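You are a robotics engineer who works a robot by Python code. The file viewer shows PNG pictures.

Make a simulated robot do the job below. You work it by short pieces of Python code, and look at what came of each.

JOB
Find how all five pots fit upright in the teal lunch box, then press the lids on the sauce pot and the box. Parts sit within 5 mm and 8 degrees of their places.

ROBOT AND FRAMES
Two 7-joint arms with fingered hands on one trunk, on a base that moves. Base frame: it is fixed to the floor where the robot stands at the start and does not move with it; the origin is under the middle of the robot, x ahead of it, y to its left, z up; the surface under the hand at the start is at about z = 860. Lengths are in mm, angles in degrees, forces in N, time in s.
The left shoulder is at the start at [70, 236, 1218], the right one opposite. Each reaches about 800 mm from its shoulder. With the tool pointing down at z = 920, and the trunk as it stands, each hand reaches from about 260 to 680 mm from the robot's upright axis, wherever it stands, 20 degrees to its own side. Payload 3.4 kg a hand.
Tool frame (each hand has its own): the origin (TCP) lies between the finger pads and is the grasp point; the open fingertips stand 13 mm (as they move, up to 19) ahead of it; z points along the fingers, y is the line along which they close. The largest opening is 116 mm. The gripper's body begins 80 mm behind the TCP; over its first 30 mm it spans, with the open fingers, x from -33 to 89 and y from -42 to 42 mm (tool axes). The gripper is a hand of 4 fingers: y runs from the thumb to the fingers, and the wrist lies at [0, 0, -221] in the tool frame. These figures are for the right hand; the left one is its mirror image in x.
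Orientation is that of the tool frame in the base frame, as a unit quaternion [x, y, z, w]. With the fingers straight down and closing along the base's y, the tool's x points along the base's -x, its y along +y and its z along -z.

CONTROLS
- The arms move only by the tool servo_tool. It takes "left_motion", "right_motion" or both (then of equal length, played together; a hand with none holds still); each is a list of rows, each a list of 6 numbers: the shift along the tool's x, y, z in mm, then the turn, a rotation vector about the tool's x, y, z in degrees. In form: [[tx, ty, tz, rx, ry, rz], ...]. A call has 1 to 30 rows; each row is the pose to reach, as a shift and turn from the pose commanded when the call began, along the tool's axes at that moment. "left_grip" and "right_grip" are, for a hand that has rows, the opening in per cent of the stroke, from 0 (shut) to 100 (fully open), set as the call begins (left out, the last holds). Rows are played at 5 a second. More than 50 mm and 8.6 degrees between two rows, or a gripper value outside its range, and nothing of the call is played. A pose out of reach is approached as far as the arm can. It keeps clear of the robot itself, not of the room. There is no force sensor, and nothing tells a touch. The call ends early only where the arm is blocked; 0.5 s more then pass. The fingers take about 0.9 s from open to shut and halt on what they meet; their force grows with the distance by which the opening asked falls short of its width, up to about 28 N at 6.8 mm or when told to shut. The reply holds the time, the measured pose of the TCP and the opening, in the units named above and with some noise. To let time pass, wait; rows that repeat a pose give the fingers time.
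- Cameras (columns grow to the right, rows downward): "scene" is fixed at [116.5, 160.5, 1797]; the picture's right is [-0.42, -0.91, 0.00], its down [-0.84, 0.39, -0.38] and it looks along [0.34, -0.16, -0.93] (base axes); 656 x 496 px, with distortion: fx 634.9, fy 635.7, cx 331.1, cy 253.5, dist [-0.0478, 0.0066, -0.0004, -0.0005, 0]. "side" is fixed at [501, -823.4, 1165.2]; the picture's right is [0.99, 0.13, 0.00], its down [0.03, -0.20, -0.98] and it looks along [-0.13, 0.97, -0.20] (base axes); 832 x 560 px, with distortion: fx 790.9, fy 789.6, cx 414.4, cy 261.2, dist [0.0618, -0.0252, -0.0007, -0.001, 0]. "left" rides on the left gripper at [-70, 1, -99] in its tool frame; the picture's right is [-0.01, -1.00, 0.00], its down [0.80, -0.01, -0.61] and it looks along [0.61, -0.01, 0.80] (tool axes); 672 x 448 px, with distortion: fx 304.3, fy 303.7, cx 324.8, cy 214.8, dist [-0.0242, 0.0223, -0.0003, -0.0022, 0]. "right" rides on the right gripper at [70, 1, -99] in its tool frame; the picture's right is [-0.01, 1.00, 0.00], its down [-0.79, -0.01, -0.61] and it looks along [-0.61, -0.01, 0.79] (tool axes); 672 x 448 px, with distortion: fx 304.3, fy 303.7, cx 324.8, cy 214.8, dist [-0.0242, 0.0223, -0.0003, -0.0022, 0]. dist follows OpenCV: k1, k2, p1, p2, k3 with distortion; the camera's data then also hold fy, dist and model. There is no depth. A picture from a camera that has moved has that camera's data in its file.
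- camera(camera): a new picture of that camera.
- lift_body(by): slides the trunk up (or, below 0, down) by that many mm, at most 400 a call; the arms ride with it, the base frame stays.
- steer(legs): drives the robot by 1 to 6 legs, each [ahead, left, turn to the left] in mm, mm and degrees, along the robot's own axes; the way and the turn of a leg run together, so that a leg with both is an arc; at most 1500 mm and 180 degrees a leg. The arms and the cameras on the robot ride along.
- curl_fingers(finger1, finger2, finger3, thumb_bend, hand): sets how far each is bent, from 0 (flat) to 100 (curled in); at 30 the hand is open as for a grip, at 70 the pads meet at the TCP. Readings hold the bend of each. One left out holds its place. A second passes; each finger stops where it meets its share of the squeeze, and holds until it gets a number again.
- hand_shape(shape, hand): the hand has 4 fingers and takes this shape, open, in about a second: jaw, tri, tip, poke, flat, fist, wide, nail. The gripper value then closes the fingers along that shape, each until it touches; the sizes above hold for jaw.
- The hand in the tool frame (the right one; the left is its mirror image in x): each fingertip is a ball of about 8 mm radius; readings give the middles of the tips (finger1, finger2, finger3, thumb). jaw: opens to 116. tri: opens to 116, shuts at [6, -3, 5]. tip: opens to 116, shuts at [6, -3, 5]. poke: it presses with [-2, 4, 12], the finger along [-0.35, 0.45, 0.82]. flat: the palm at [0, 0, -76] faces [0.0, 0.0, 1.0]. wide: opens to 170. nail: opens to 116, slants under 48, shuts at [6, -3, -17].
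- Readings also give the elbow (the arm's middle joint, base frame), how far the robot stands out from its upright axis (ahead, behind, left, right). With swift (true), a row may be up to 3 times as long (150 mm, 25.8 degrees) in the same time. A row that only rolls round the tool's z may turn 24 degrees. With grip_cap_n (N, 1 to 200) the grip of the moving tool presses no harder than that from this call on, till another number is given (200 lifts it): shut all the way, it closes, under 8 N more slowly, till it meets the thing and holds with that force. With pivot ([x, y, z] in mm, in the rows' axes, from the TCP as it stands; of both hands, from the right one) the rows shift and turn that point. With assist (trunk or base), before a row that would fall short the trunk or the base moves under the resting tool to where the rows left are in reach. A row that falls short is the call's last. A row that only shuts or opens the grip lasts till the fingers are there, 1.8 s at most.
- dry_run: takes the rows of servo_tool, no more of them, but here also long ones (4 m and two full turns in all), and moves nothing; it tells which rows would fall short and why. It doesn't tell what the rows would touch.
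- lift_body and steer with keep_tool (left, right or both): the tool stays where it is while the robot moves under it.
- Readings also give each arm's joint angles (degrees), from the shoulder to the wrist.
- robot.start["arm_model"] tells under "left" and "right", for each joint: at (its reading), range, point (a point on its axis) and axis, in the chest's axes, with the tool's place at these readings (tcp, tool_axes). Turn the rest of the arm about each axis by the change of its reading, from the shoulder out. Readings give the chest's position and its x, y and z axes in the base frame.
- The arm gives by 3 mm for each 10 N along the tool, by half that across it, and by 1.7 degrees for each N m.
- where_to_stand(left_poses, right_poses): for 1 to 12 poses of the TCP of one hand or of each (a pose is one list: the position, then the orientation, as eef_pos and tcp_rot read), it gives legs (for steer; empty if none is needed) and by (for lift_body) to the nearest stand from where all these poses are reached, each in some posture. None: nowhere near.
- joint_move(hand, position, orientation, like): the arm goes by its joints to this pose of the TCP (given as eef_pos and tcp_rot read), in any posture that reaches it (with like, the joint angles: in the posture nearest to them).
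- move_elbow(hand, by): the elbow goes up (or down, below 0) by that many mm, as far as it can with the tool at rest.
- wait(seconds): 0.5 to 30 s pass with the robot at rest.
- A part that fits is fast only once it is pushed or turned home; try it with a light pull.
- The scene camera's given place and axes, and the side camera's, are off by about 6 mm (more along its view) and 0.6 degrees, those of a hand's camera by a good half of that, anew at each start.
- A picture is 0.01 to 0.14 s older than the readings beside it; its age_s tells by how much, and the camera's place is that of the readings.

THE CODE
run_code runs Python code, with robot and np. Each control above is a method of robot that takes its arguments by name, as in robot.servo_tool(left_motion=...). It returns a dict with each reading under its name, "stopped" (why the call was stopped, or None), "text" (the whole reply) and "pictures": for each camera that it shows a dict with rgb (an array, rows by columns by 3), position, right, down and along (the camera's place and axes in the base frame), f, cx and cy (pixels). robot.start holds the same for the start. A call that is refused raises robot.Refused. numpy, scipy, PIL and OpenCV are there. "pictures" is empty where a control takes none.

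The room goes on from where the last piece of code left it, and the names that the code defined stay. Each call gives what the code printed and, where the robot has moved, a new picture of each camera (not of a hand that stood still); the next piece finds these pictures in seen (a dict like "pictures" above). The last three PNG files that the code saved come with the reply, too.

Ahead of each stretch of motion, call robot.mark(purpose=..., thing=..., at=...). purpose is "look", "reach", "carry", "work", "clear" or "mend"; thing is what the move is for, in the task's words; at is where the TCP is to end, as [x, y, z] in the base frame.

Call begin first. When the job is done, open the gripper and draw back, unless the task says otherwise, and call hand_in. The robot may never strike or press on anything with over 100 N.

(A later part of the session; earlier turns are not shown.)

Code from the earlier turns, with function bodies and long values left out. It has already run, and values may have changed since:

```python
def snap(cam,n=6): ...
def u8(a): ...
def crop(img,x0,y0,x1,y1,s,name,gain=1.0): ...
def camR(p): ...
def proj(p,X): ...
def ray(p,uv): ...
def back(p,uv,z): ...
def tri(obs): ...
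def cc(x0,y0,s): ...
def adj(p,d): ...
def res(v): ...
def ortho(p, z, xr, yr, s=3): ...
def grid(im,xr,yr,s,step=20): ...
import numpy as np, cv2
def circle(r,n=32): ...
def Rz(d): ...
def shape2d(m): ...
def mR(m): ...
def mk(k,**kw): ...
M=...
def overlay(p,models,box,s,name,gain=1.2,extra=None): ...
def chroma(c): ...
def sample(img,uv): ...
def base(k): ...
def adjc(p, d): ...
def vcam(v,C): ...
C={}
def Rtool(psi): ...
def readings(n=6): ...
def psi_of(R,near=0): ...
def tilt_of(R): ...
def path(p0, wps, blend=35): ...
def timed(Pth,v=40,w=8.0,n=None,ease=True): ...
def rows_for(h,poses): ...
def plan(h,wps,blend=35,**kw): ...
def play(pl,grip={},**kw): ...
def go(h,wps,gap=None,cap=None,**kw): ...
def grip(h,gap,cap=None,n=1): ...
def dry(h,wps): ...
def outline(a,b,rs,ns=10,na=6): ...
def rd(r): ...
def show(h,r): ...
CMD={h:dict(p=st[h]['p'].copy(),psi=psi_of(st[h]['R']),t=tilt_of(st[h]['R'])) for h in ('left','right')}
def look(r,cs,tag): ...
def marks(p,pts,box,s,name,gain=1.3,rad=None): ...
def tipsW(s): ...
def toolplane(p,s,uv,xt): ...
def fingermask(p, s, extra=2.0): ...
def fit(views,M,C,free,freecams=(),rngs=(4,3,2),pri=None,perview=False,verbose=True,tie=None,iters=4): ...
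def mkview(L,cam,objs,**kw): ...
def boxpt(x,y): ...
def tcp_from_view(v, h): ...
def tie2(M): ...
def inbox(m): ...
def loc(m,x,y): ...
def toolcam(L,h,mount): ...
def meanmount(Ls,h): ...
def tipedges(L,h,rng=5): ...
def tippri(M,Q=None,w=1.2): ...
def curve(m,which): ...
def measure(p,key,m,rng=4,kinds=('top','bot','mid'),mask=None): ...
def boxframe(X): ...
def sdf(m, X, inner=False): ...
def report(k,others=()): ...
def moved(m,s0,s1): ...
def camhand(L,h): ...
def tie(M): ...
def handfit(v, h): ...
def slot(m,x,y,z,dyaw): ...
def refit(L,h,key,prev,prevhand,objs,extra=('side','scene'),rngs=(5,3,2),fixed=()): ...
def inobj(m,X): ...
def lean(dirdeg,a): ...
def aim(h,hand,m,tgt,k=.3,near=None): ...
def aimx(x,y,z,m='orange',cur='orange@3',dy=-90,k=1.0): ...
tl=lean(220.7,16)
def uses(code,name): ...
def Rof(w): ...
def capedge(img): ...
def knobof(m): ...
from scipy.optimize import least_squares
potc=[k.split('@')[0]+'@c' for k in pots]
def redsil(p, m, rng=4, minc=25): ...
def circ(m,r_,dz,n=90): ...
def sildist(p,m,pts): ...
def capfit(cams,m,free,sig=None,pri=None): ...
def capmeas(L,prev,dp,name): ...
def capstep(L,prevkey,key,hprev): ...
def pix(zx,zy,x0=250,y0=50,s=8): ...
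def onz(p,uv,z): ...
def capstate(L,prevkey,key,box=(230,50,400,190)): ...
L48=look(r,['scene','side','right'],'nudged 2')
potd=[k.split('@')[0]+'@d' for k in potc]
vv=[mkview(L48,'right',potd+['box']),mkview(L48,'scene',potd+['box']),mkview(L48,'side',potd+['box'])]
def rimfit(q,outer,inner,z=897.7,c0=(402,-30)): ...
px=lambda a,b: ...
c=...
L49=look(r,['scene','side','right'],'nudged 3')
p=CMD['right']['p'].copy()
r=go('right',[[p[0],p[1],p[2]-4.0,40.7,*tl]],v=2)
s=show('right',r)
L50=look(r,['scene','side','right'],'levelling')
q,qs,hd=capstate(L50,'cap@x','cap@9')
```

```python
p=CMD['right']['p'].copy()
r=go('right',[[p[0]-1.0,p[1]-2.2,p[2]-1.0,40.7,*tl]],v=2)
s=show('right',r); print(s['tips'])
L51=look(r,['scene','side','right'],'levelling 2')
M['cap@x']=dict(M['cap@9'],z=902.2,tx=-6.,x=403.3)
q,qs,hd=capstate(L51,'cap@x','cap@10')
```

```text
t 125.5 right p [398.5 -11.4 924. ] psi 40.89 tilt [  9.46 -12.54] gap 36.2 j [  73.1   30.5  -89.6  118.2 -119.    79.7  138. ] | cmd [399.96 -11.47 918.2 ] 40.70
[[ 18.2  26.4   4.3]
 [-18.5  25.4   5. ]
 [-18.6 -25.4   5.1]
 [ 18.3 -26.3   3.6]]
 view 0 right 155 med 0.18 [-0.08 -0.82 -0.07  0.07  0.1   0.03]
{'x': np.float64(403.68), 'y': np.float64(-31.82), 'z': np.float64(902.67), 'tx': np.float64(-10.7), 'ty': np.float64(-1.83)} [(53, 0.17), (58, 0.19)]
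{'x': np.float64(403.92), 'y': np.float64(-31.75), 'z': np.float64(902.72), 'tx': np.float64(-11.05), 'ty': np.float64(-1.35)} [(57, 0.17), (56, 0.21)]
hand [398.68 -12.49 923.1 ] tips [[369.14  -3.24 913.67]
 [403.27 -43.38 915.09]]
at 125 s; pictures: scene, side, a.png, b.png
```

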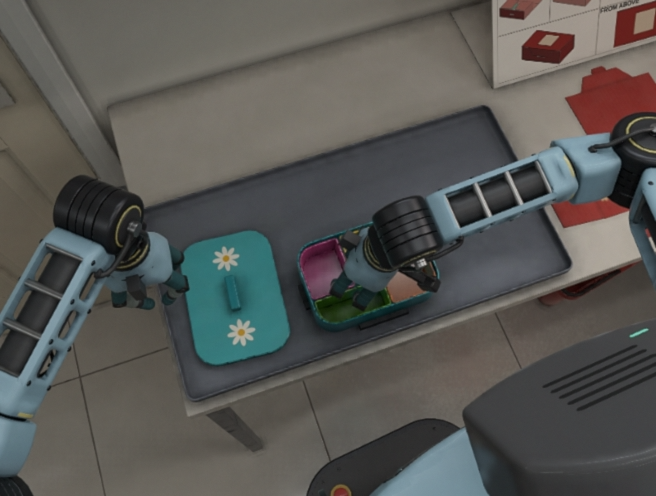

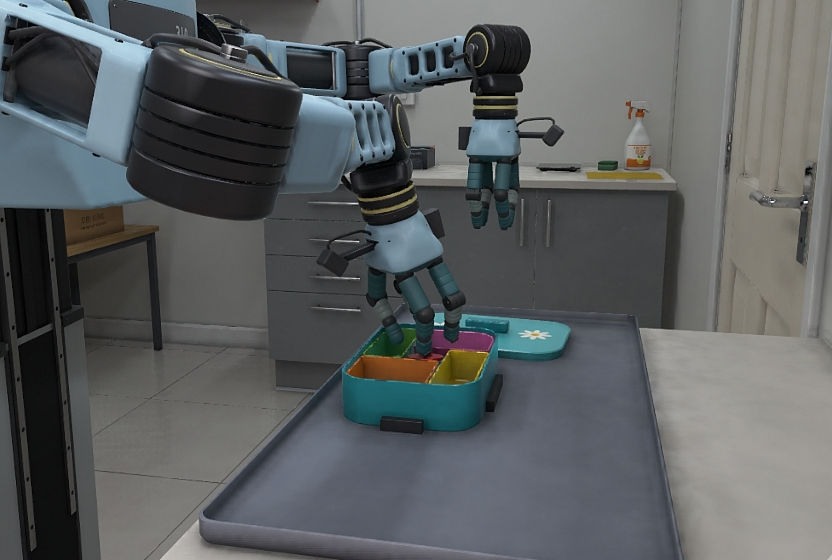

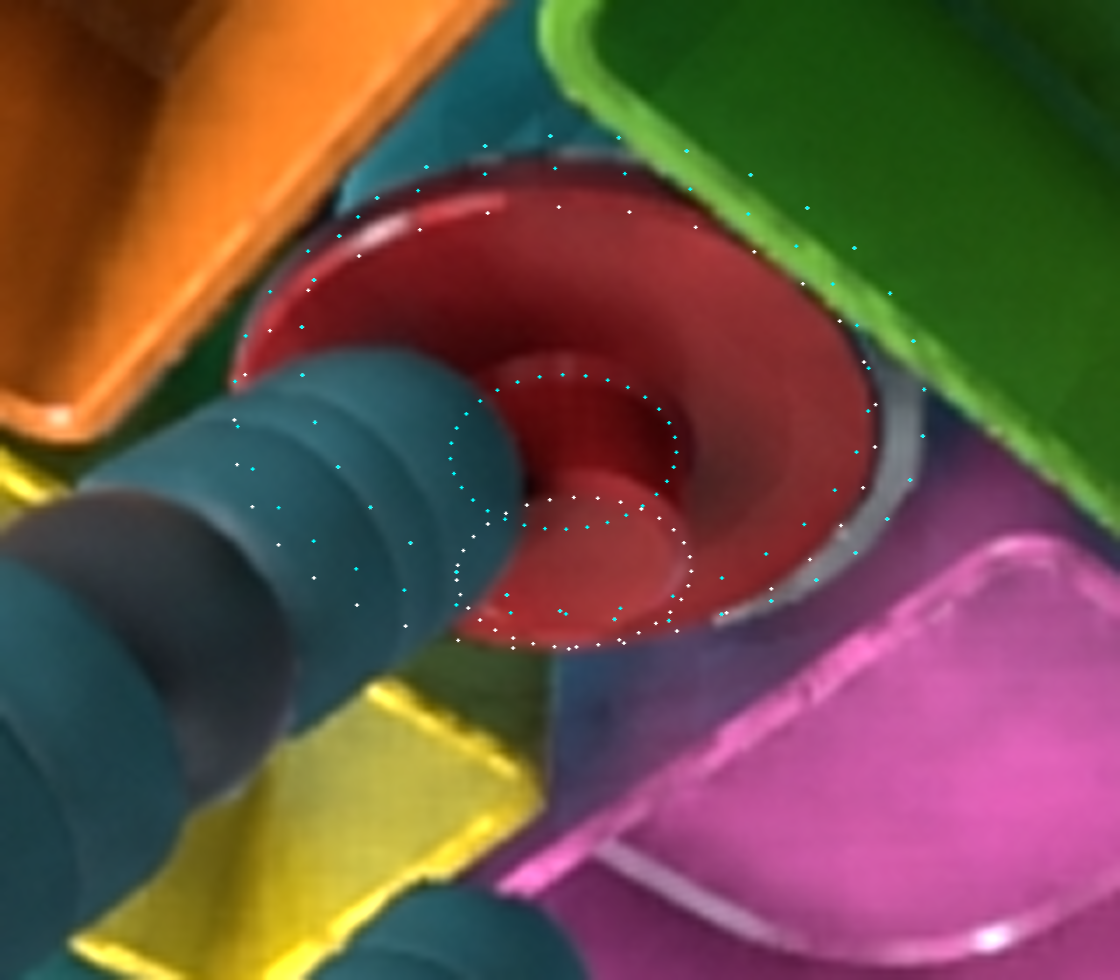

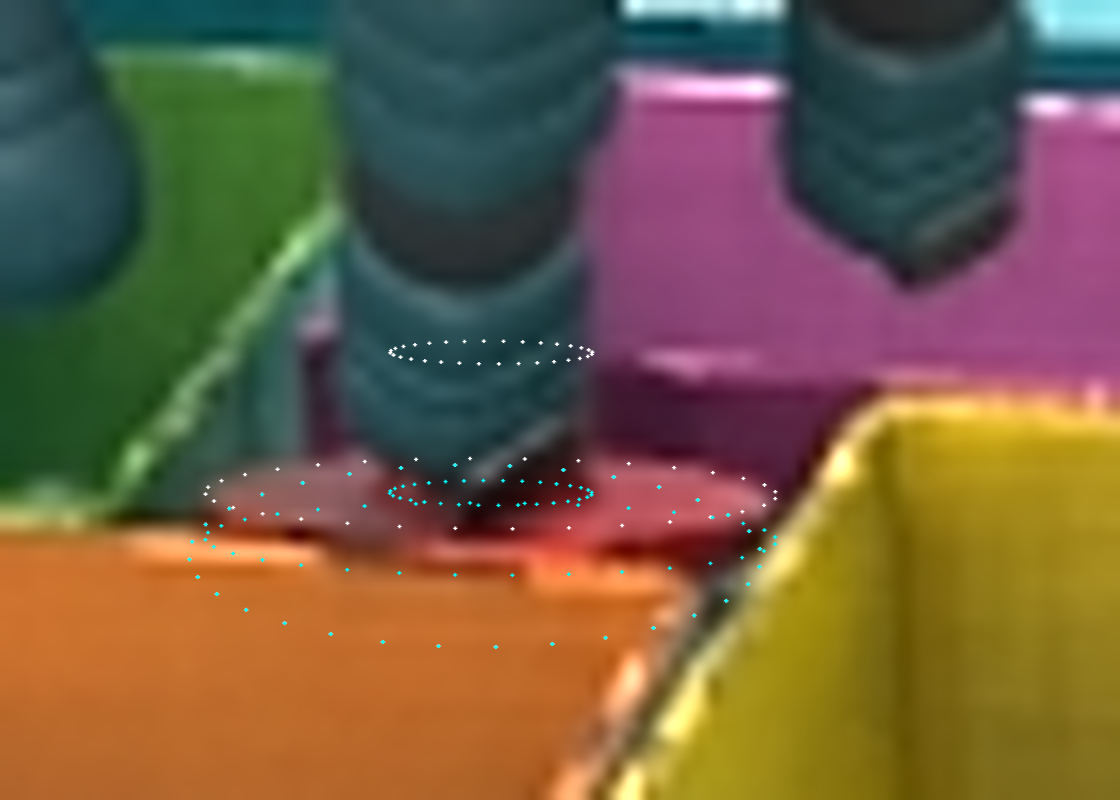

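```python
p=CMD['right']['p'].copy()
r=go('right',[[p[0]-0.5,p[1]-1.0,p[2]+5.0,40.7,*tl],[p[0]-0.8,p[1]-4.2,p[2]+3.0,40.7,*tl]],v=3,blend=1)
s=show('right',r); print(s['tips'])
L52=look(r,['scene','side','right'],'levelling 3')
M['cap@x']=dict(M['cap@9'],z=902.2,tx=-6.,x=403.3)
q,qs,hd=capstate(L52,'cap@x','cap@11')
```

```text
t 127.0 right p [400.2 -14.5 923.3] psi 40.84 tilt [ 10.07 -12.21] gap 35.1 j [  72.9   31.8  -89.4  118.8 -118.8   79.   137.4] | cmd [399.16 -15.67 921.2 ] 40.70
[[ 18.2  26.4   4.3]
 [-18.5  25.4   5. ]
 [-18.6 -25.4   5.1]
 [ 18.9 -24.5   5.3]]
 view 0 right 156 med 0.25 [-0.81  0.17  0.04  0.09  0.04 -0.06]
{'x': np.float64(403.29), 'y': np.float64(-32.7), 'z': np.float64(903.64), 'tx': np.float64(-0.21), 'ty': np.float64(-0.14)} [(37, 0.07), (48, 0.12)]
{'x': np.float64(403.35), 'y': np.float64(-32.7), 'z': np.float64(903.65), 'tx': np.float64(-0.21), 'ty': np.float64(0.03)} [(38, 0.06), (48, 0.12)]
hand [399.15 -15.55 922.7 ] tips [[369.56  -6.3  913.45]
 [402.55 -45.07 912.56]]
at 127 s; pictures: scene, right, side, a.png, b.png
```

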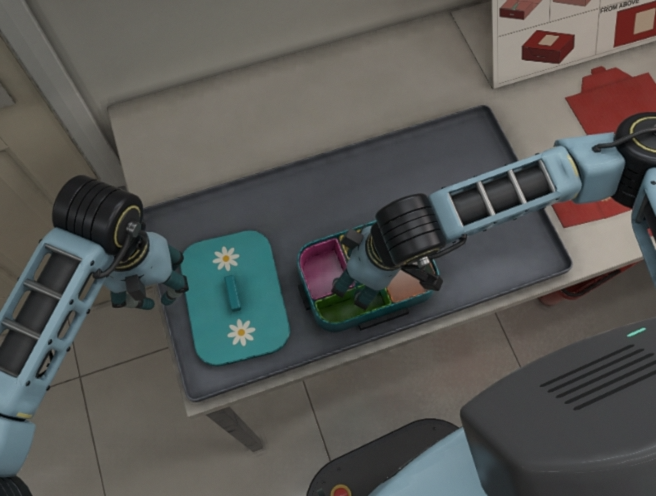

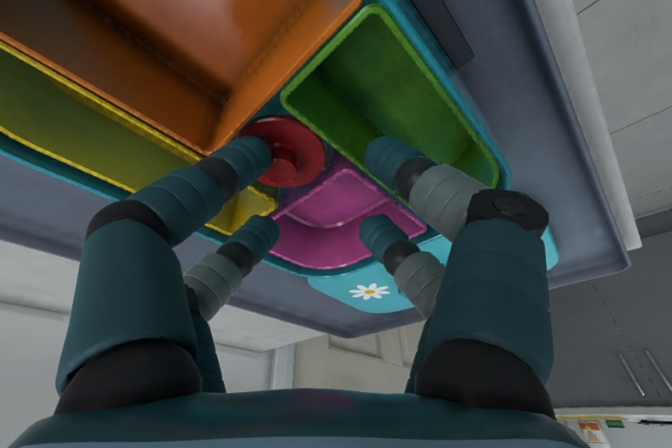

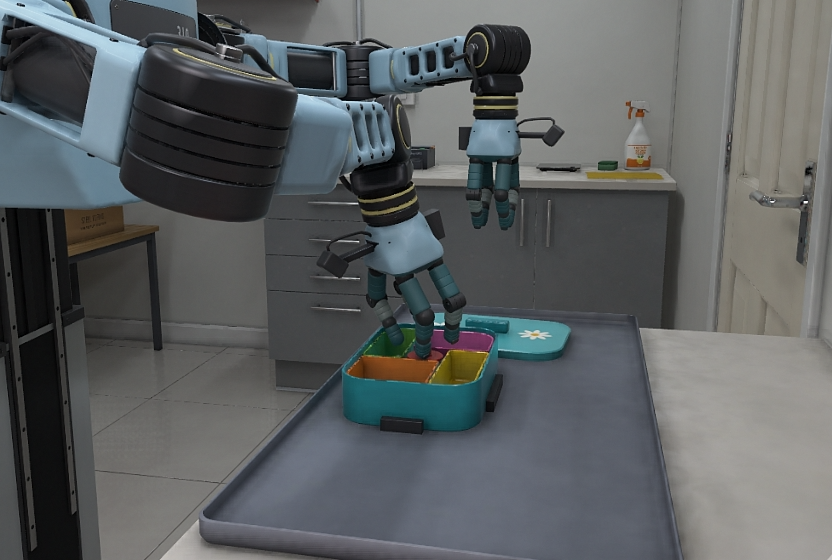

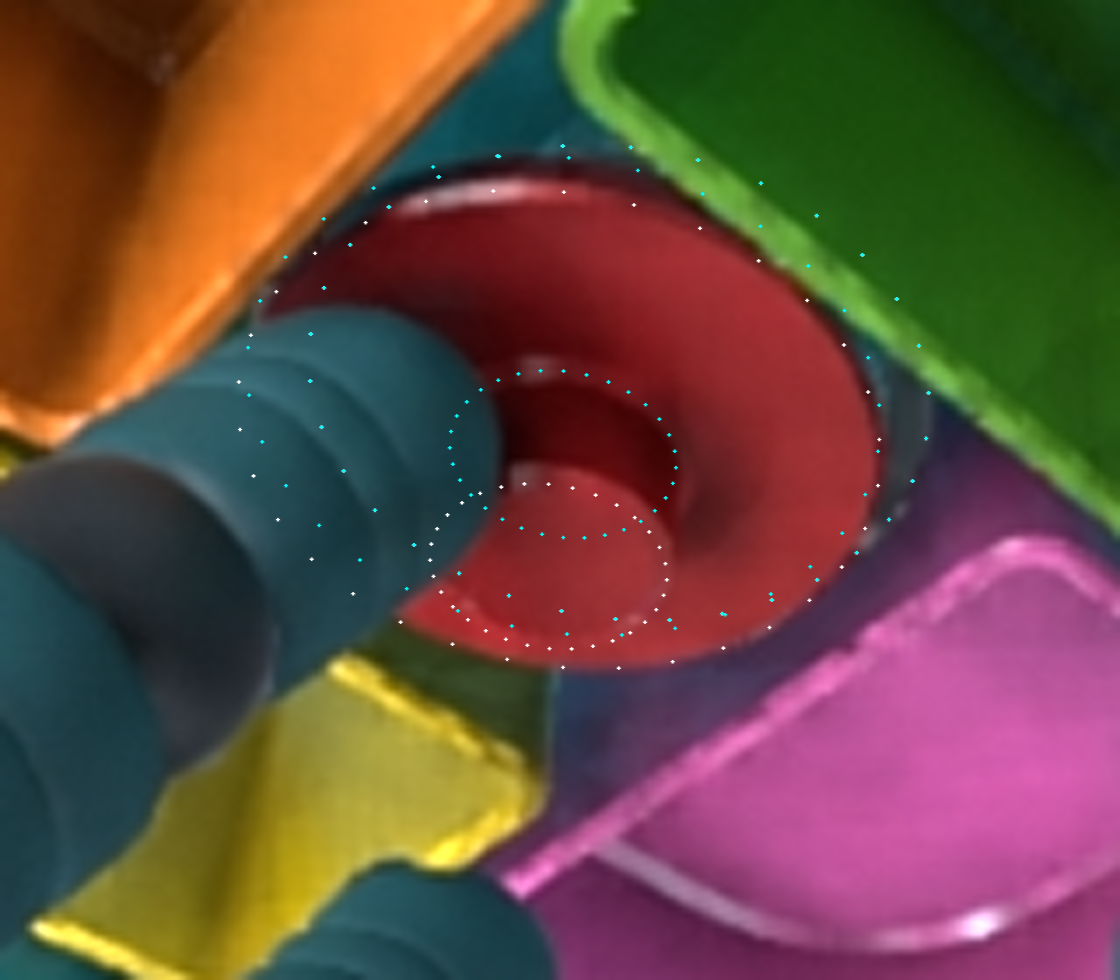

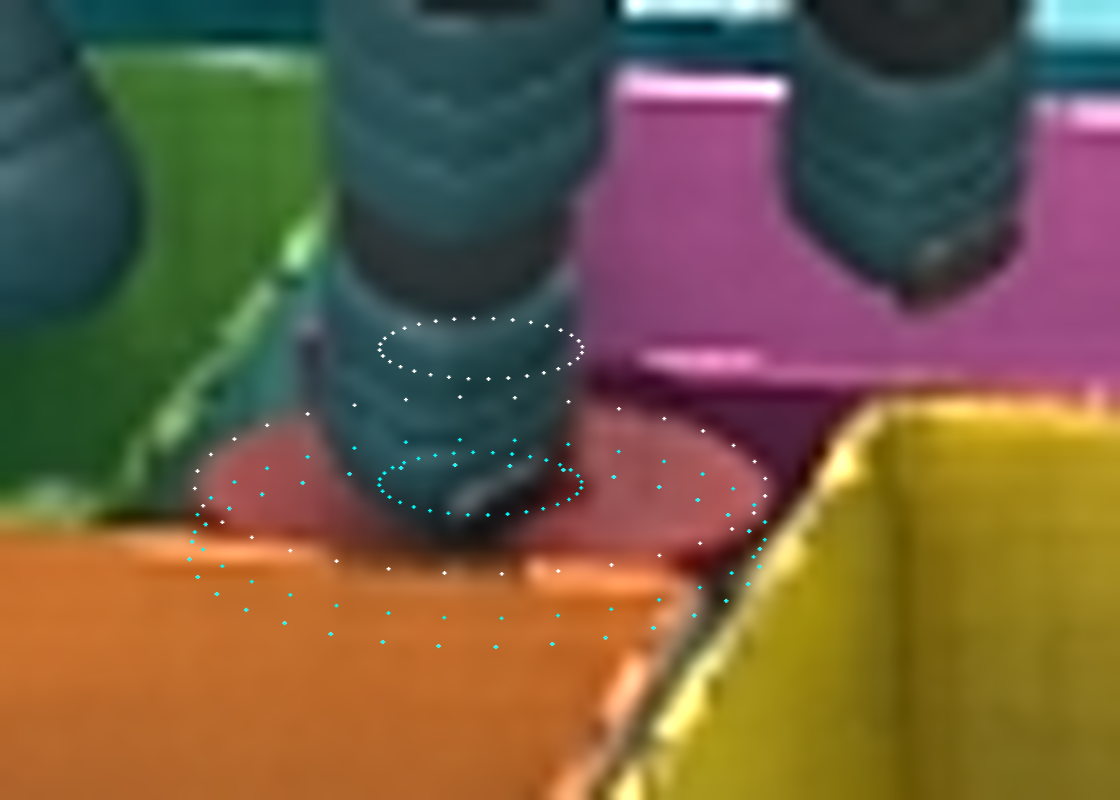

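```python
p=CMD['right']['p'].copy()
r=go('right',[[p[0]-0.3,p[1]+3.8,p[2]+0.5,40.7,*tl]],v=2)
s=show('right',r); print(s['tips'])
L53=look(r,['scene','side','right'],'sliding')
M['cap@x']=dict(M['cap@11'],y=-30.5,z=902.5)
q,qs,hd=capstate(L53,'cap@x','cap@12')
```

```text
t 128.4 right p [397.4 -12.2 923.5] psi 40.84 tilt [ 10.07 -12.21] gap 34.4 j [  72.8   31.1  -89.3  118.7 -118.8   79.3  137.9] | cmd [398.86 -11.87 921.7 ] 40.70
[[ 18.2  26.4   4.3]
 [-18.5  25.4   5. ]
 [-18.6 -25.4   5.1]
 [ 18.3 -26.7   4.4]]
 view 0 right 152 med 0.24 [-0.4  -1.19  0.35  0.12  0.06  0.05]
{'x': np.float64(403.4), 'y': np.float64(-30.19), 'z': np.float64(902.53), 'tx': np.float64(-5.37), 'ty': np.float64(-1.02)} [(39, 0.04), (50, 0.12)]
{'x': np.float64(403.39), 'y': np.float64(-30.15), 'z': np.float64(902.58), 'tx': np.float64(-5.69), 'ty': np.float64(-1.03)} [(41, 0.05), (51, 0.11)]
hand [397.79 -12.77 923.4 ] tips [[368.19  -3.49 914.21]
 [402.83 -43.74 914.3 ]]
at 128 s; pictures: scene, side, a.png, b.png
```

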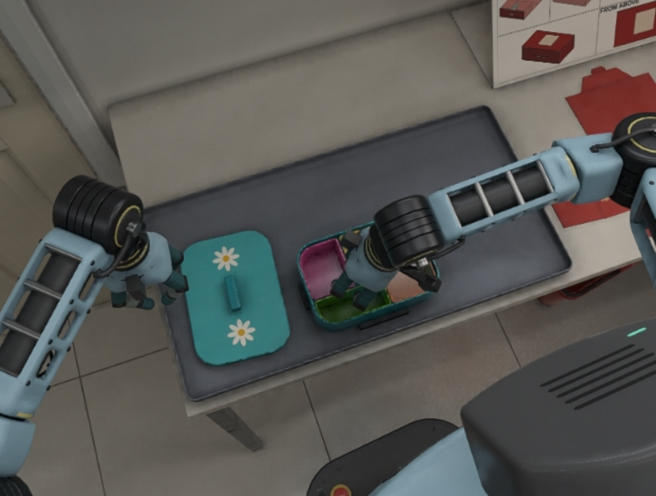

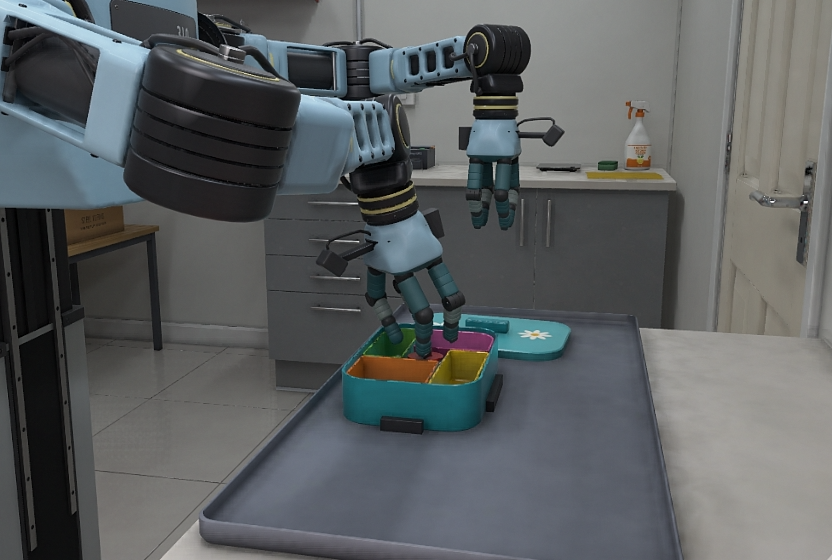

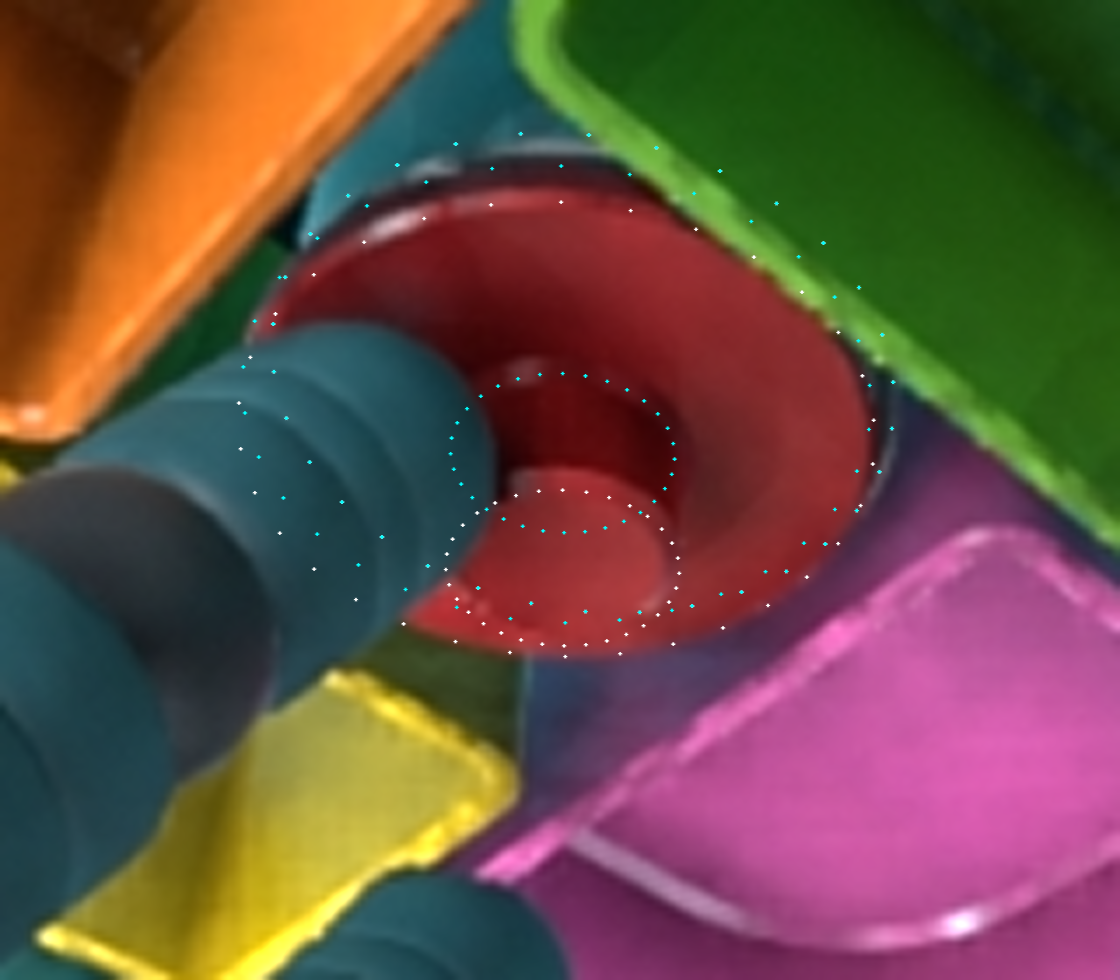

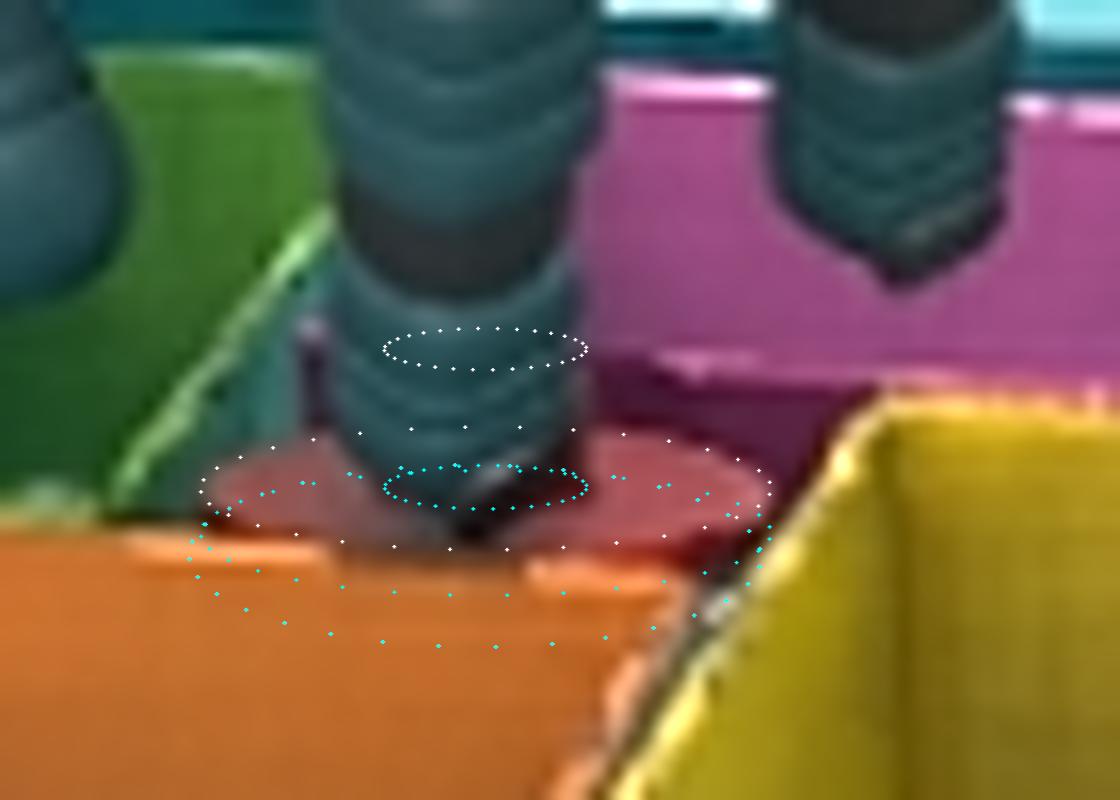

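```python
p=CMD['right']['p'].copy()
r=go('right',[[p[0]-0.2,p[1]+2.0,p[2]-0.3,40.7,*tl],[p[0]-0.2,p[1]+1.6,p[2]-3.0,40.7,*tl]],v=2,blend=0.3)
s=show('right',r); print(s['tips'])
L54=look(r,['scene','side','right'],'plug in?')
M['cap@x']=dict(M['cap@12'],y=-29.3,z=901.5,tx=-2.)
q,qs,hd=capstate(L54,'cap@x','cap@13')
```

```text
t 129.4 right p [397.1 -11.  920.6] psi 40.67 tilt [ 10.15 -12.17] gap 37.3 j [  72.4   30.9  -89.6  118.5 -119.3   78.9  138. ] | cmd [398.66 -10.27 918.7 ] 40.70
[[ 18.2  26.4   4.3]
 [-18.5  25.4   5. ]
 [-18.6 -25.4   5.1]
 [ 18.7 -27.6   4. ]]
 view 0 right 158 med 0.23 [-0.63 -0.52 -0.87  0.05  0.07  0.01]
{'x': np.float64(402.22), 'y': np.float64(-29.66), 'z': np.float64(900.58), 'tx': np.float64(0.59), 'ty': np.float64(-1.11)} [(35, 0.06), (37, 0.1)]
{'x': np.float64(402.24), 'y': np.float64(-29.67), 'z': np.float64(900.56), 'tx': np.float64(0.7), 'ty': np.float64(-1.07)} [(35, 0.07), (37, 0.13)]
hand [397.13 -11.42 919.48] tips [[367.54  -2.09 910.3 ]
 [402.36 -43.37 910.58]]
at 129 s; pictures: scene, right, side, a.png, b.png
```

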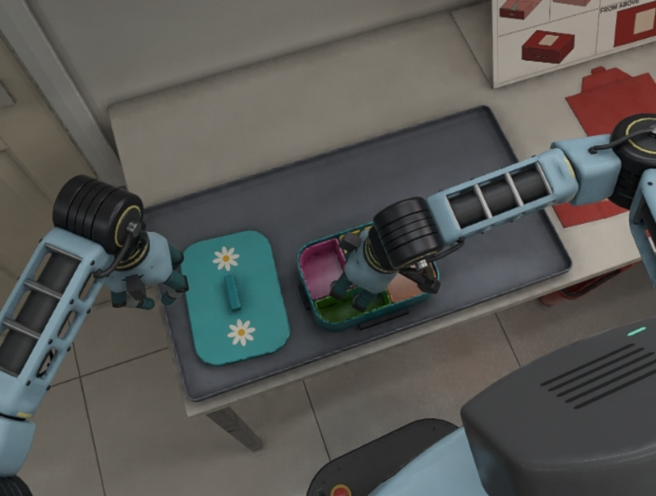

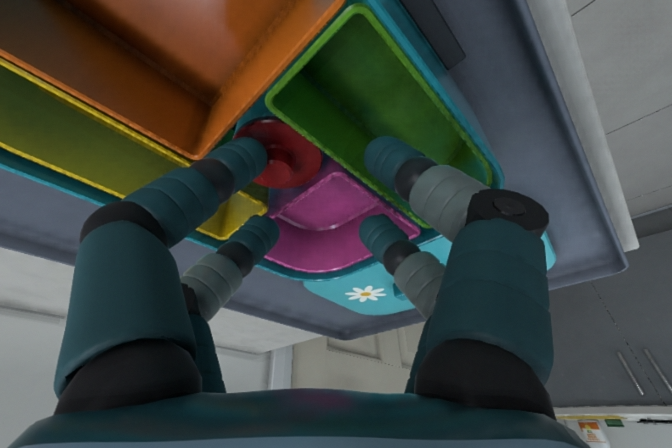

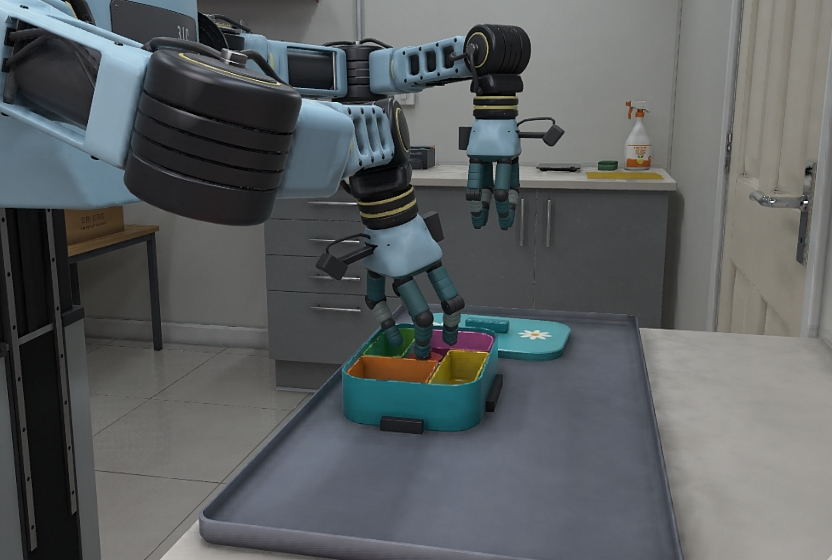

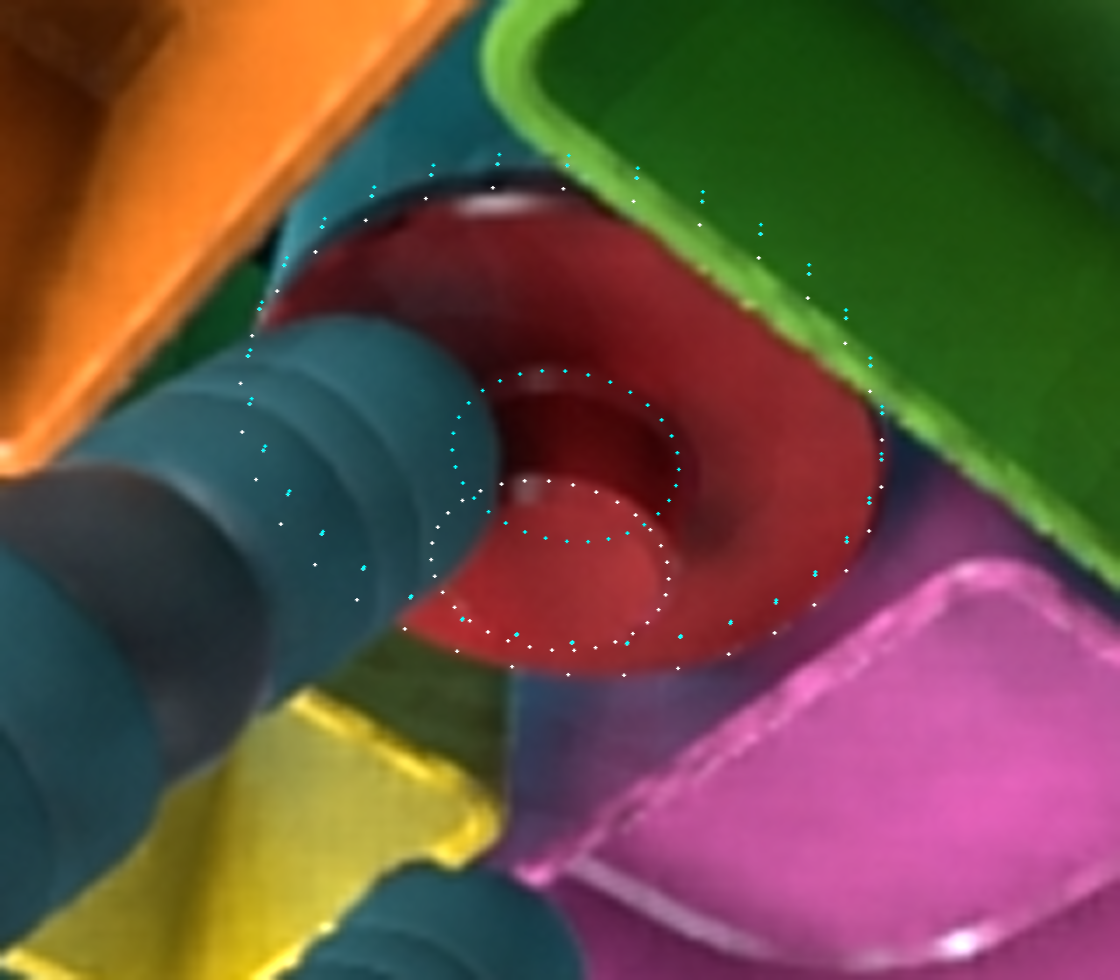

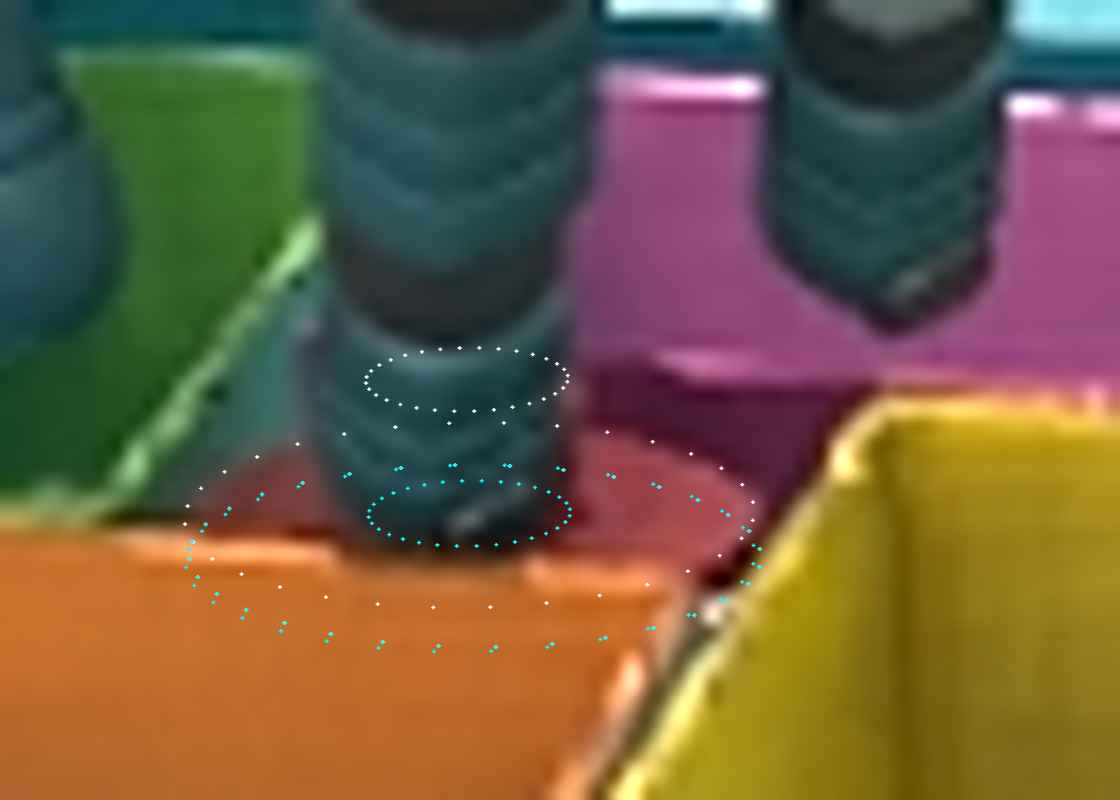

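```python
robot.mark(purpose='work',thing='sauce pot lid',at=[415.5,-18.,920.])
p=CMD['right']['p'].copy()
cc=np.array([402.5,-29.5])
pc=hd['p']+hd['R']@np.array([18.8,0,4.7]); d=cc-pc[:2]; print(pc,d)
r=go('right',[[p[0],p[1]-0.8,p[2]+10.5,40.7,*tl]],v=6)
r=go('right',[[p[0]+d[0]-0.3,p[1]+d[1]-1.0,p[2]+9.5,40.7,*tl]],gap=14,v=8)
s=show('right',r); print(s['tips'])
L55=look(r,['scene','side','right'],'over seated cap')
q,qs,hd=capstate(L55,'cap@13','cap@14')
print('pinch centre',hd['p']+hd['R']@np.array([18.8,0,4.7]))
```

```text
[384.42 -22.4  909.82] [18.08 -7.1 ]
t 131.9 right p [414.  -18.  927.7] psi 40.79 tilt [ 10.34 -11.98] gap 13.4 j [  73.2   32.2  -88.   116.6 -117.    78.7  134.5] | cmd [416.44 -18.36 928.2 ] 40.70
[[ 18.6  15.4   4.8]
 [-19.1  15.1   5. ]
 [-18.2 -14.6   5.1]
 [ 17.9 -14.9   5.5]]
 view 0 right 136 med 0.17 [0.25 0.31 0.14 0.05 0.11 0.1 ]
{'x': np.float64(402.93), 'y': np.float64(-30.0), 'z': np.float64(900.62), 'tx': np.float64(1.23), 'ty': np.float64(-0.97)} [(30, 0.06), (49, 0.15)]
{'x': np.float64(402.96), 'y': np.float64(-29.98), 'z': np.float64(900.64), 'tx': np.float64(1.04), 'ty': np.float64(-0.92)} [(30, 0.06), (48, 0.17)]
hand [413.95 -19.18 927.95] tips [[391.34 -18.38 918.25]
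 [411.79 -40.75 917.8 ]]
pinch centre [401.23 -30.18 918.31]
at 132 s; pictures: scene, right, side, a.png, b.png
```

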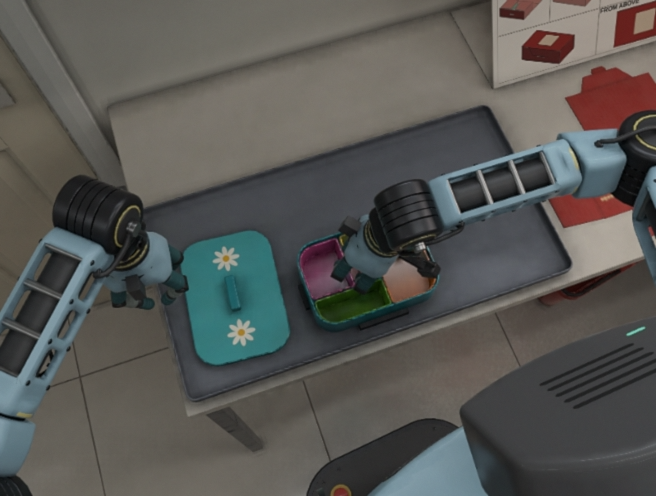

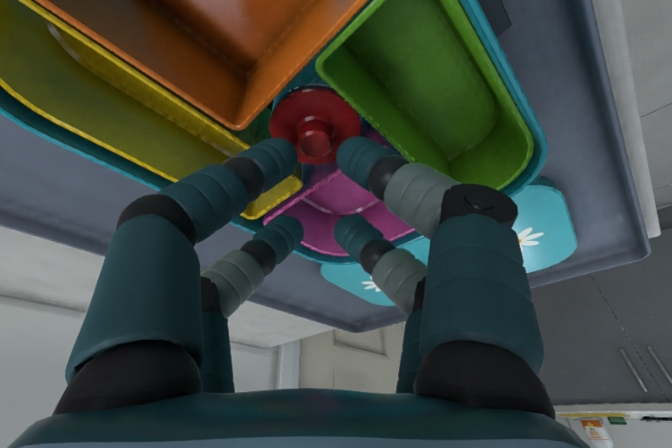

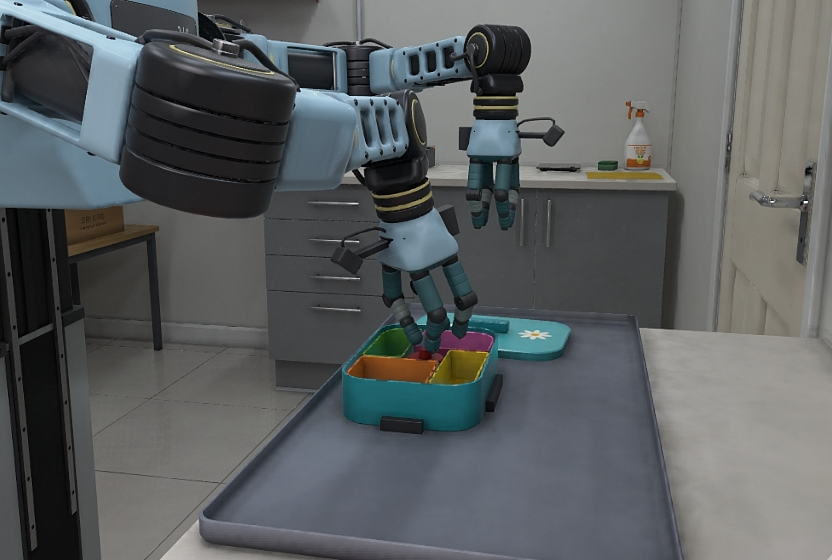

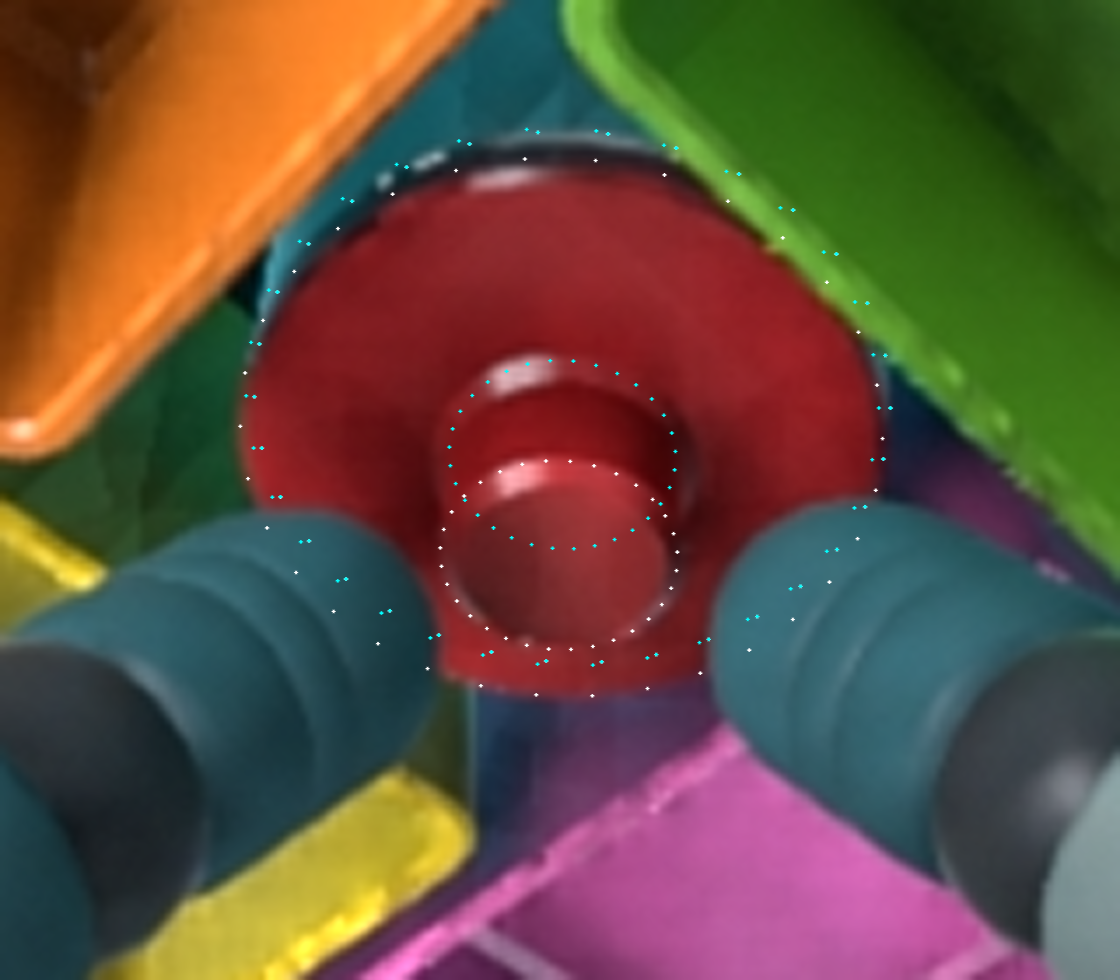

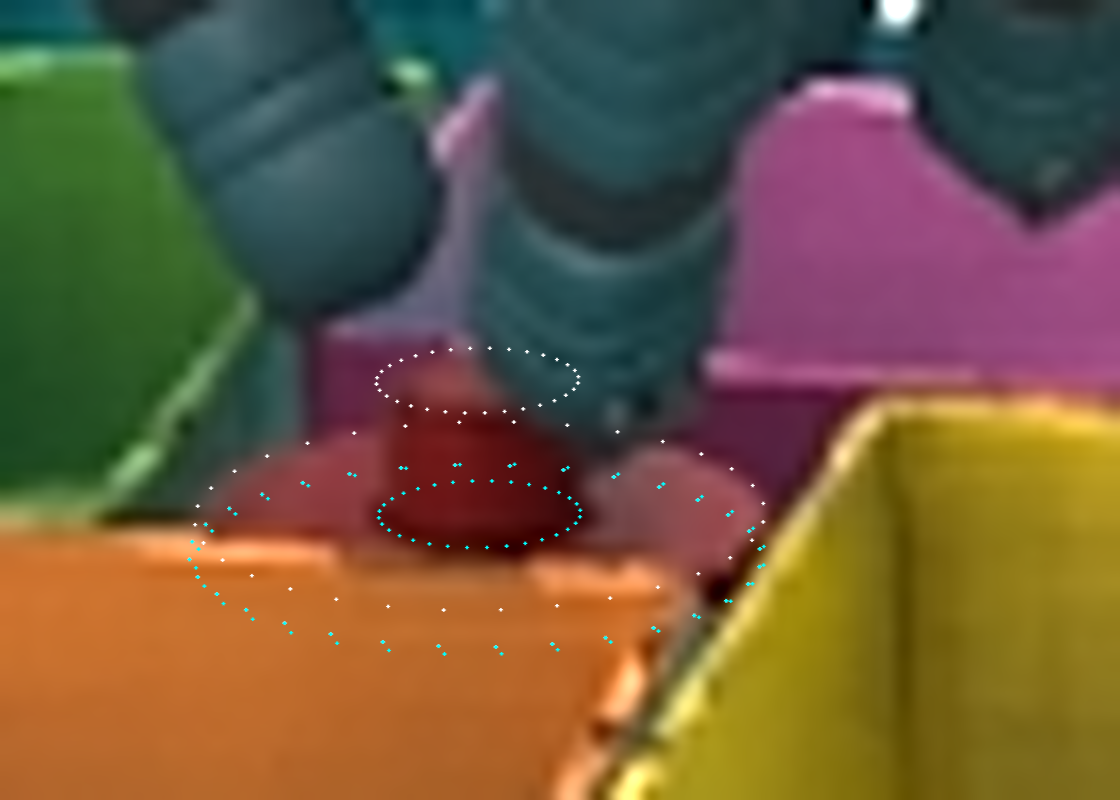

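```python
p=CMD['right']['p'].copy()
b=p+[1.6,0.3,0]
r=go('right',[[b[0],b[1],b[2]-2.5,40.7,*tl],[b[0],b[1],b[2]-9,40.7,*tl]],v=3,blend=1)
s=show('right',r); print(s['tips']); zt=s['p'][2]
r=go('right',[[b[0]+0.6,b[1]+0.5,b[2]-21,40.7,*tl]],gap=0,cap=4,v=3)
s=show('right',r); print(s['tips'],r['stopped'])
L56=look(r,['scene','side','right'],'pressing cap')
q,qs,hd=capstate(L56,'cap@14','cap@15')
```

```text
t 133.1 right p [416.7 -17.2 919.8] psi 40.76 tilt [ 10.22 -12.01] gap 13.3 j [  72.6   31.6  -88.5  115.2 -117.8   77.8  133.9] | cmd [418.04 -18.06 919.2 ] 40.70
[[ 18.6  15.4   4.8]
 [-19.1  15.1   5. ]
 [-18.2 -14.6   5.1]
 [ 17.9 -14.9   5.5]]
t 134.6 right p [417.6 -17.  919.4] psi 41.05 tilt [ 10.04 -12.07] gap 7.9 j [  74.    31.2  -89.6  114.5 -116.8   77.3  133.9] | cmd [418.64 -17.56 907.2 ] 40.70
[[ 19.4  13.4   4.3]
 [-19.6   5.4   4.1]
 [-19.   -5.9   3.3]
 [ 18.  -11.6   4.9]] None
 view 0 right 132 med 0.22 [ 0.06 -1.06  0.09  0.1   0.1   0.05]
{'x': np.float64(402.62), 'y': np.float64(-29.7), 'z': np.float64(901.67), 'tx': np.float64(-0.72), 'ty': np.float64(2.36)} [(16, 0.07), (4, 0.88)]
{'x': np.float64(402.79), 'y': np.float64(-29.61), 'z': np.float64(901.8), 'tx': np.float64(-0.91), 'ty': np.float64(3.4)} [(16, 0.1), (5, 1.16)]
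hand [417.48 -17.64 919.47] tips [[395.48 -19.03 910.06]
 [413.   -36.94 909.99]]
at 135 s; pictures: scene, right, side, a.png, b.png
```

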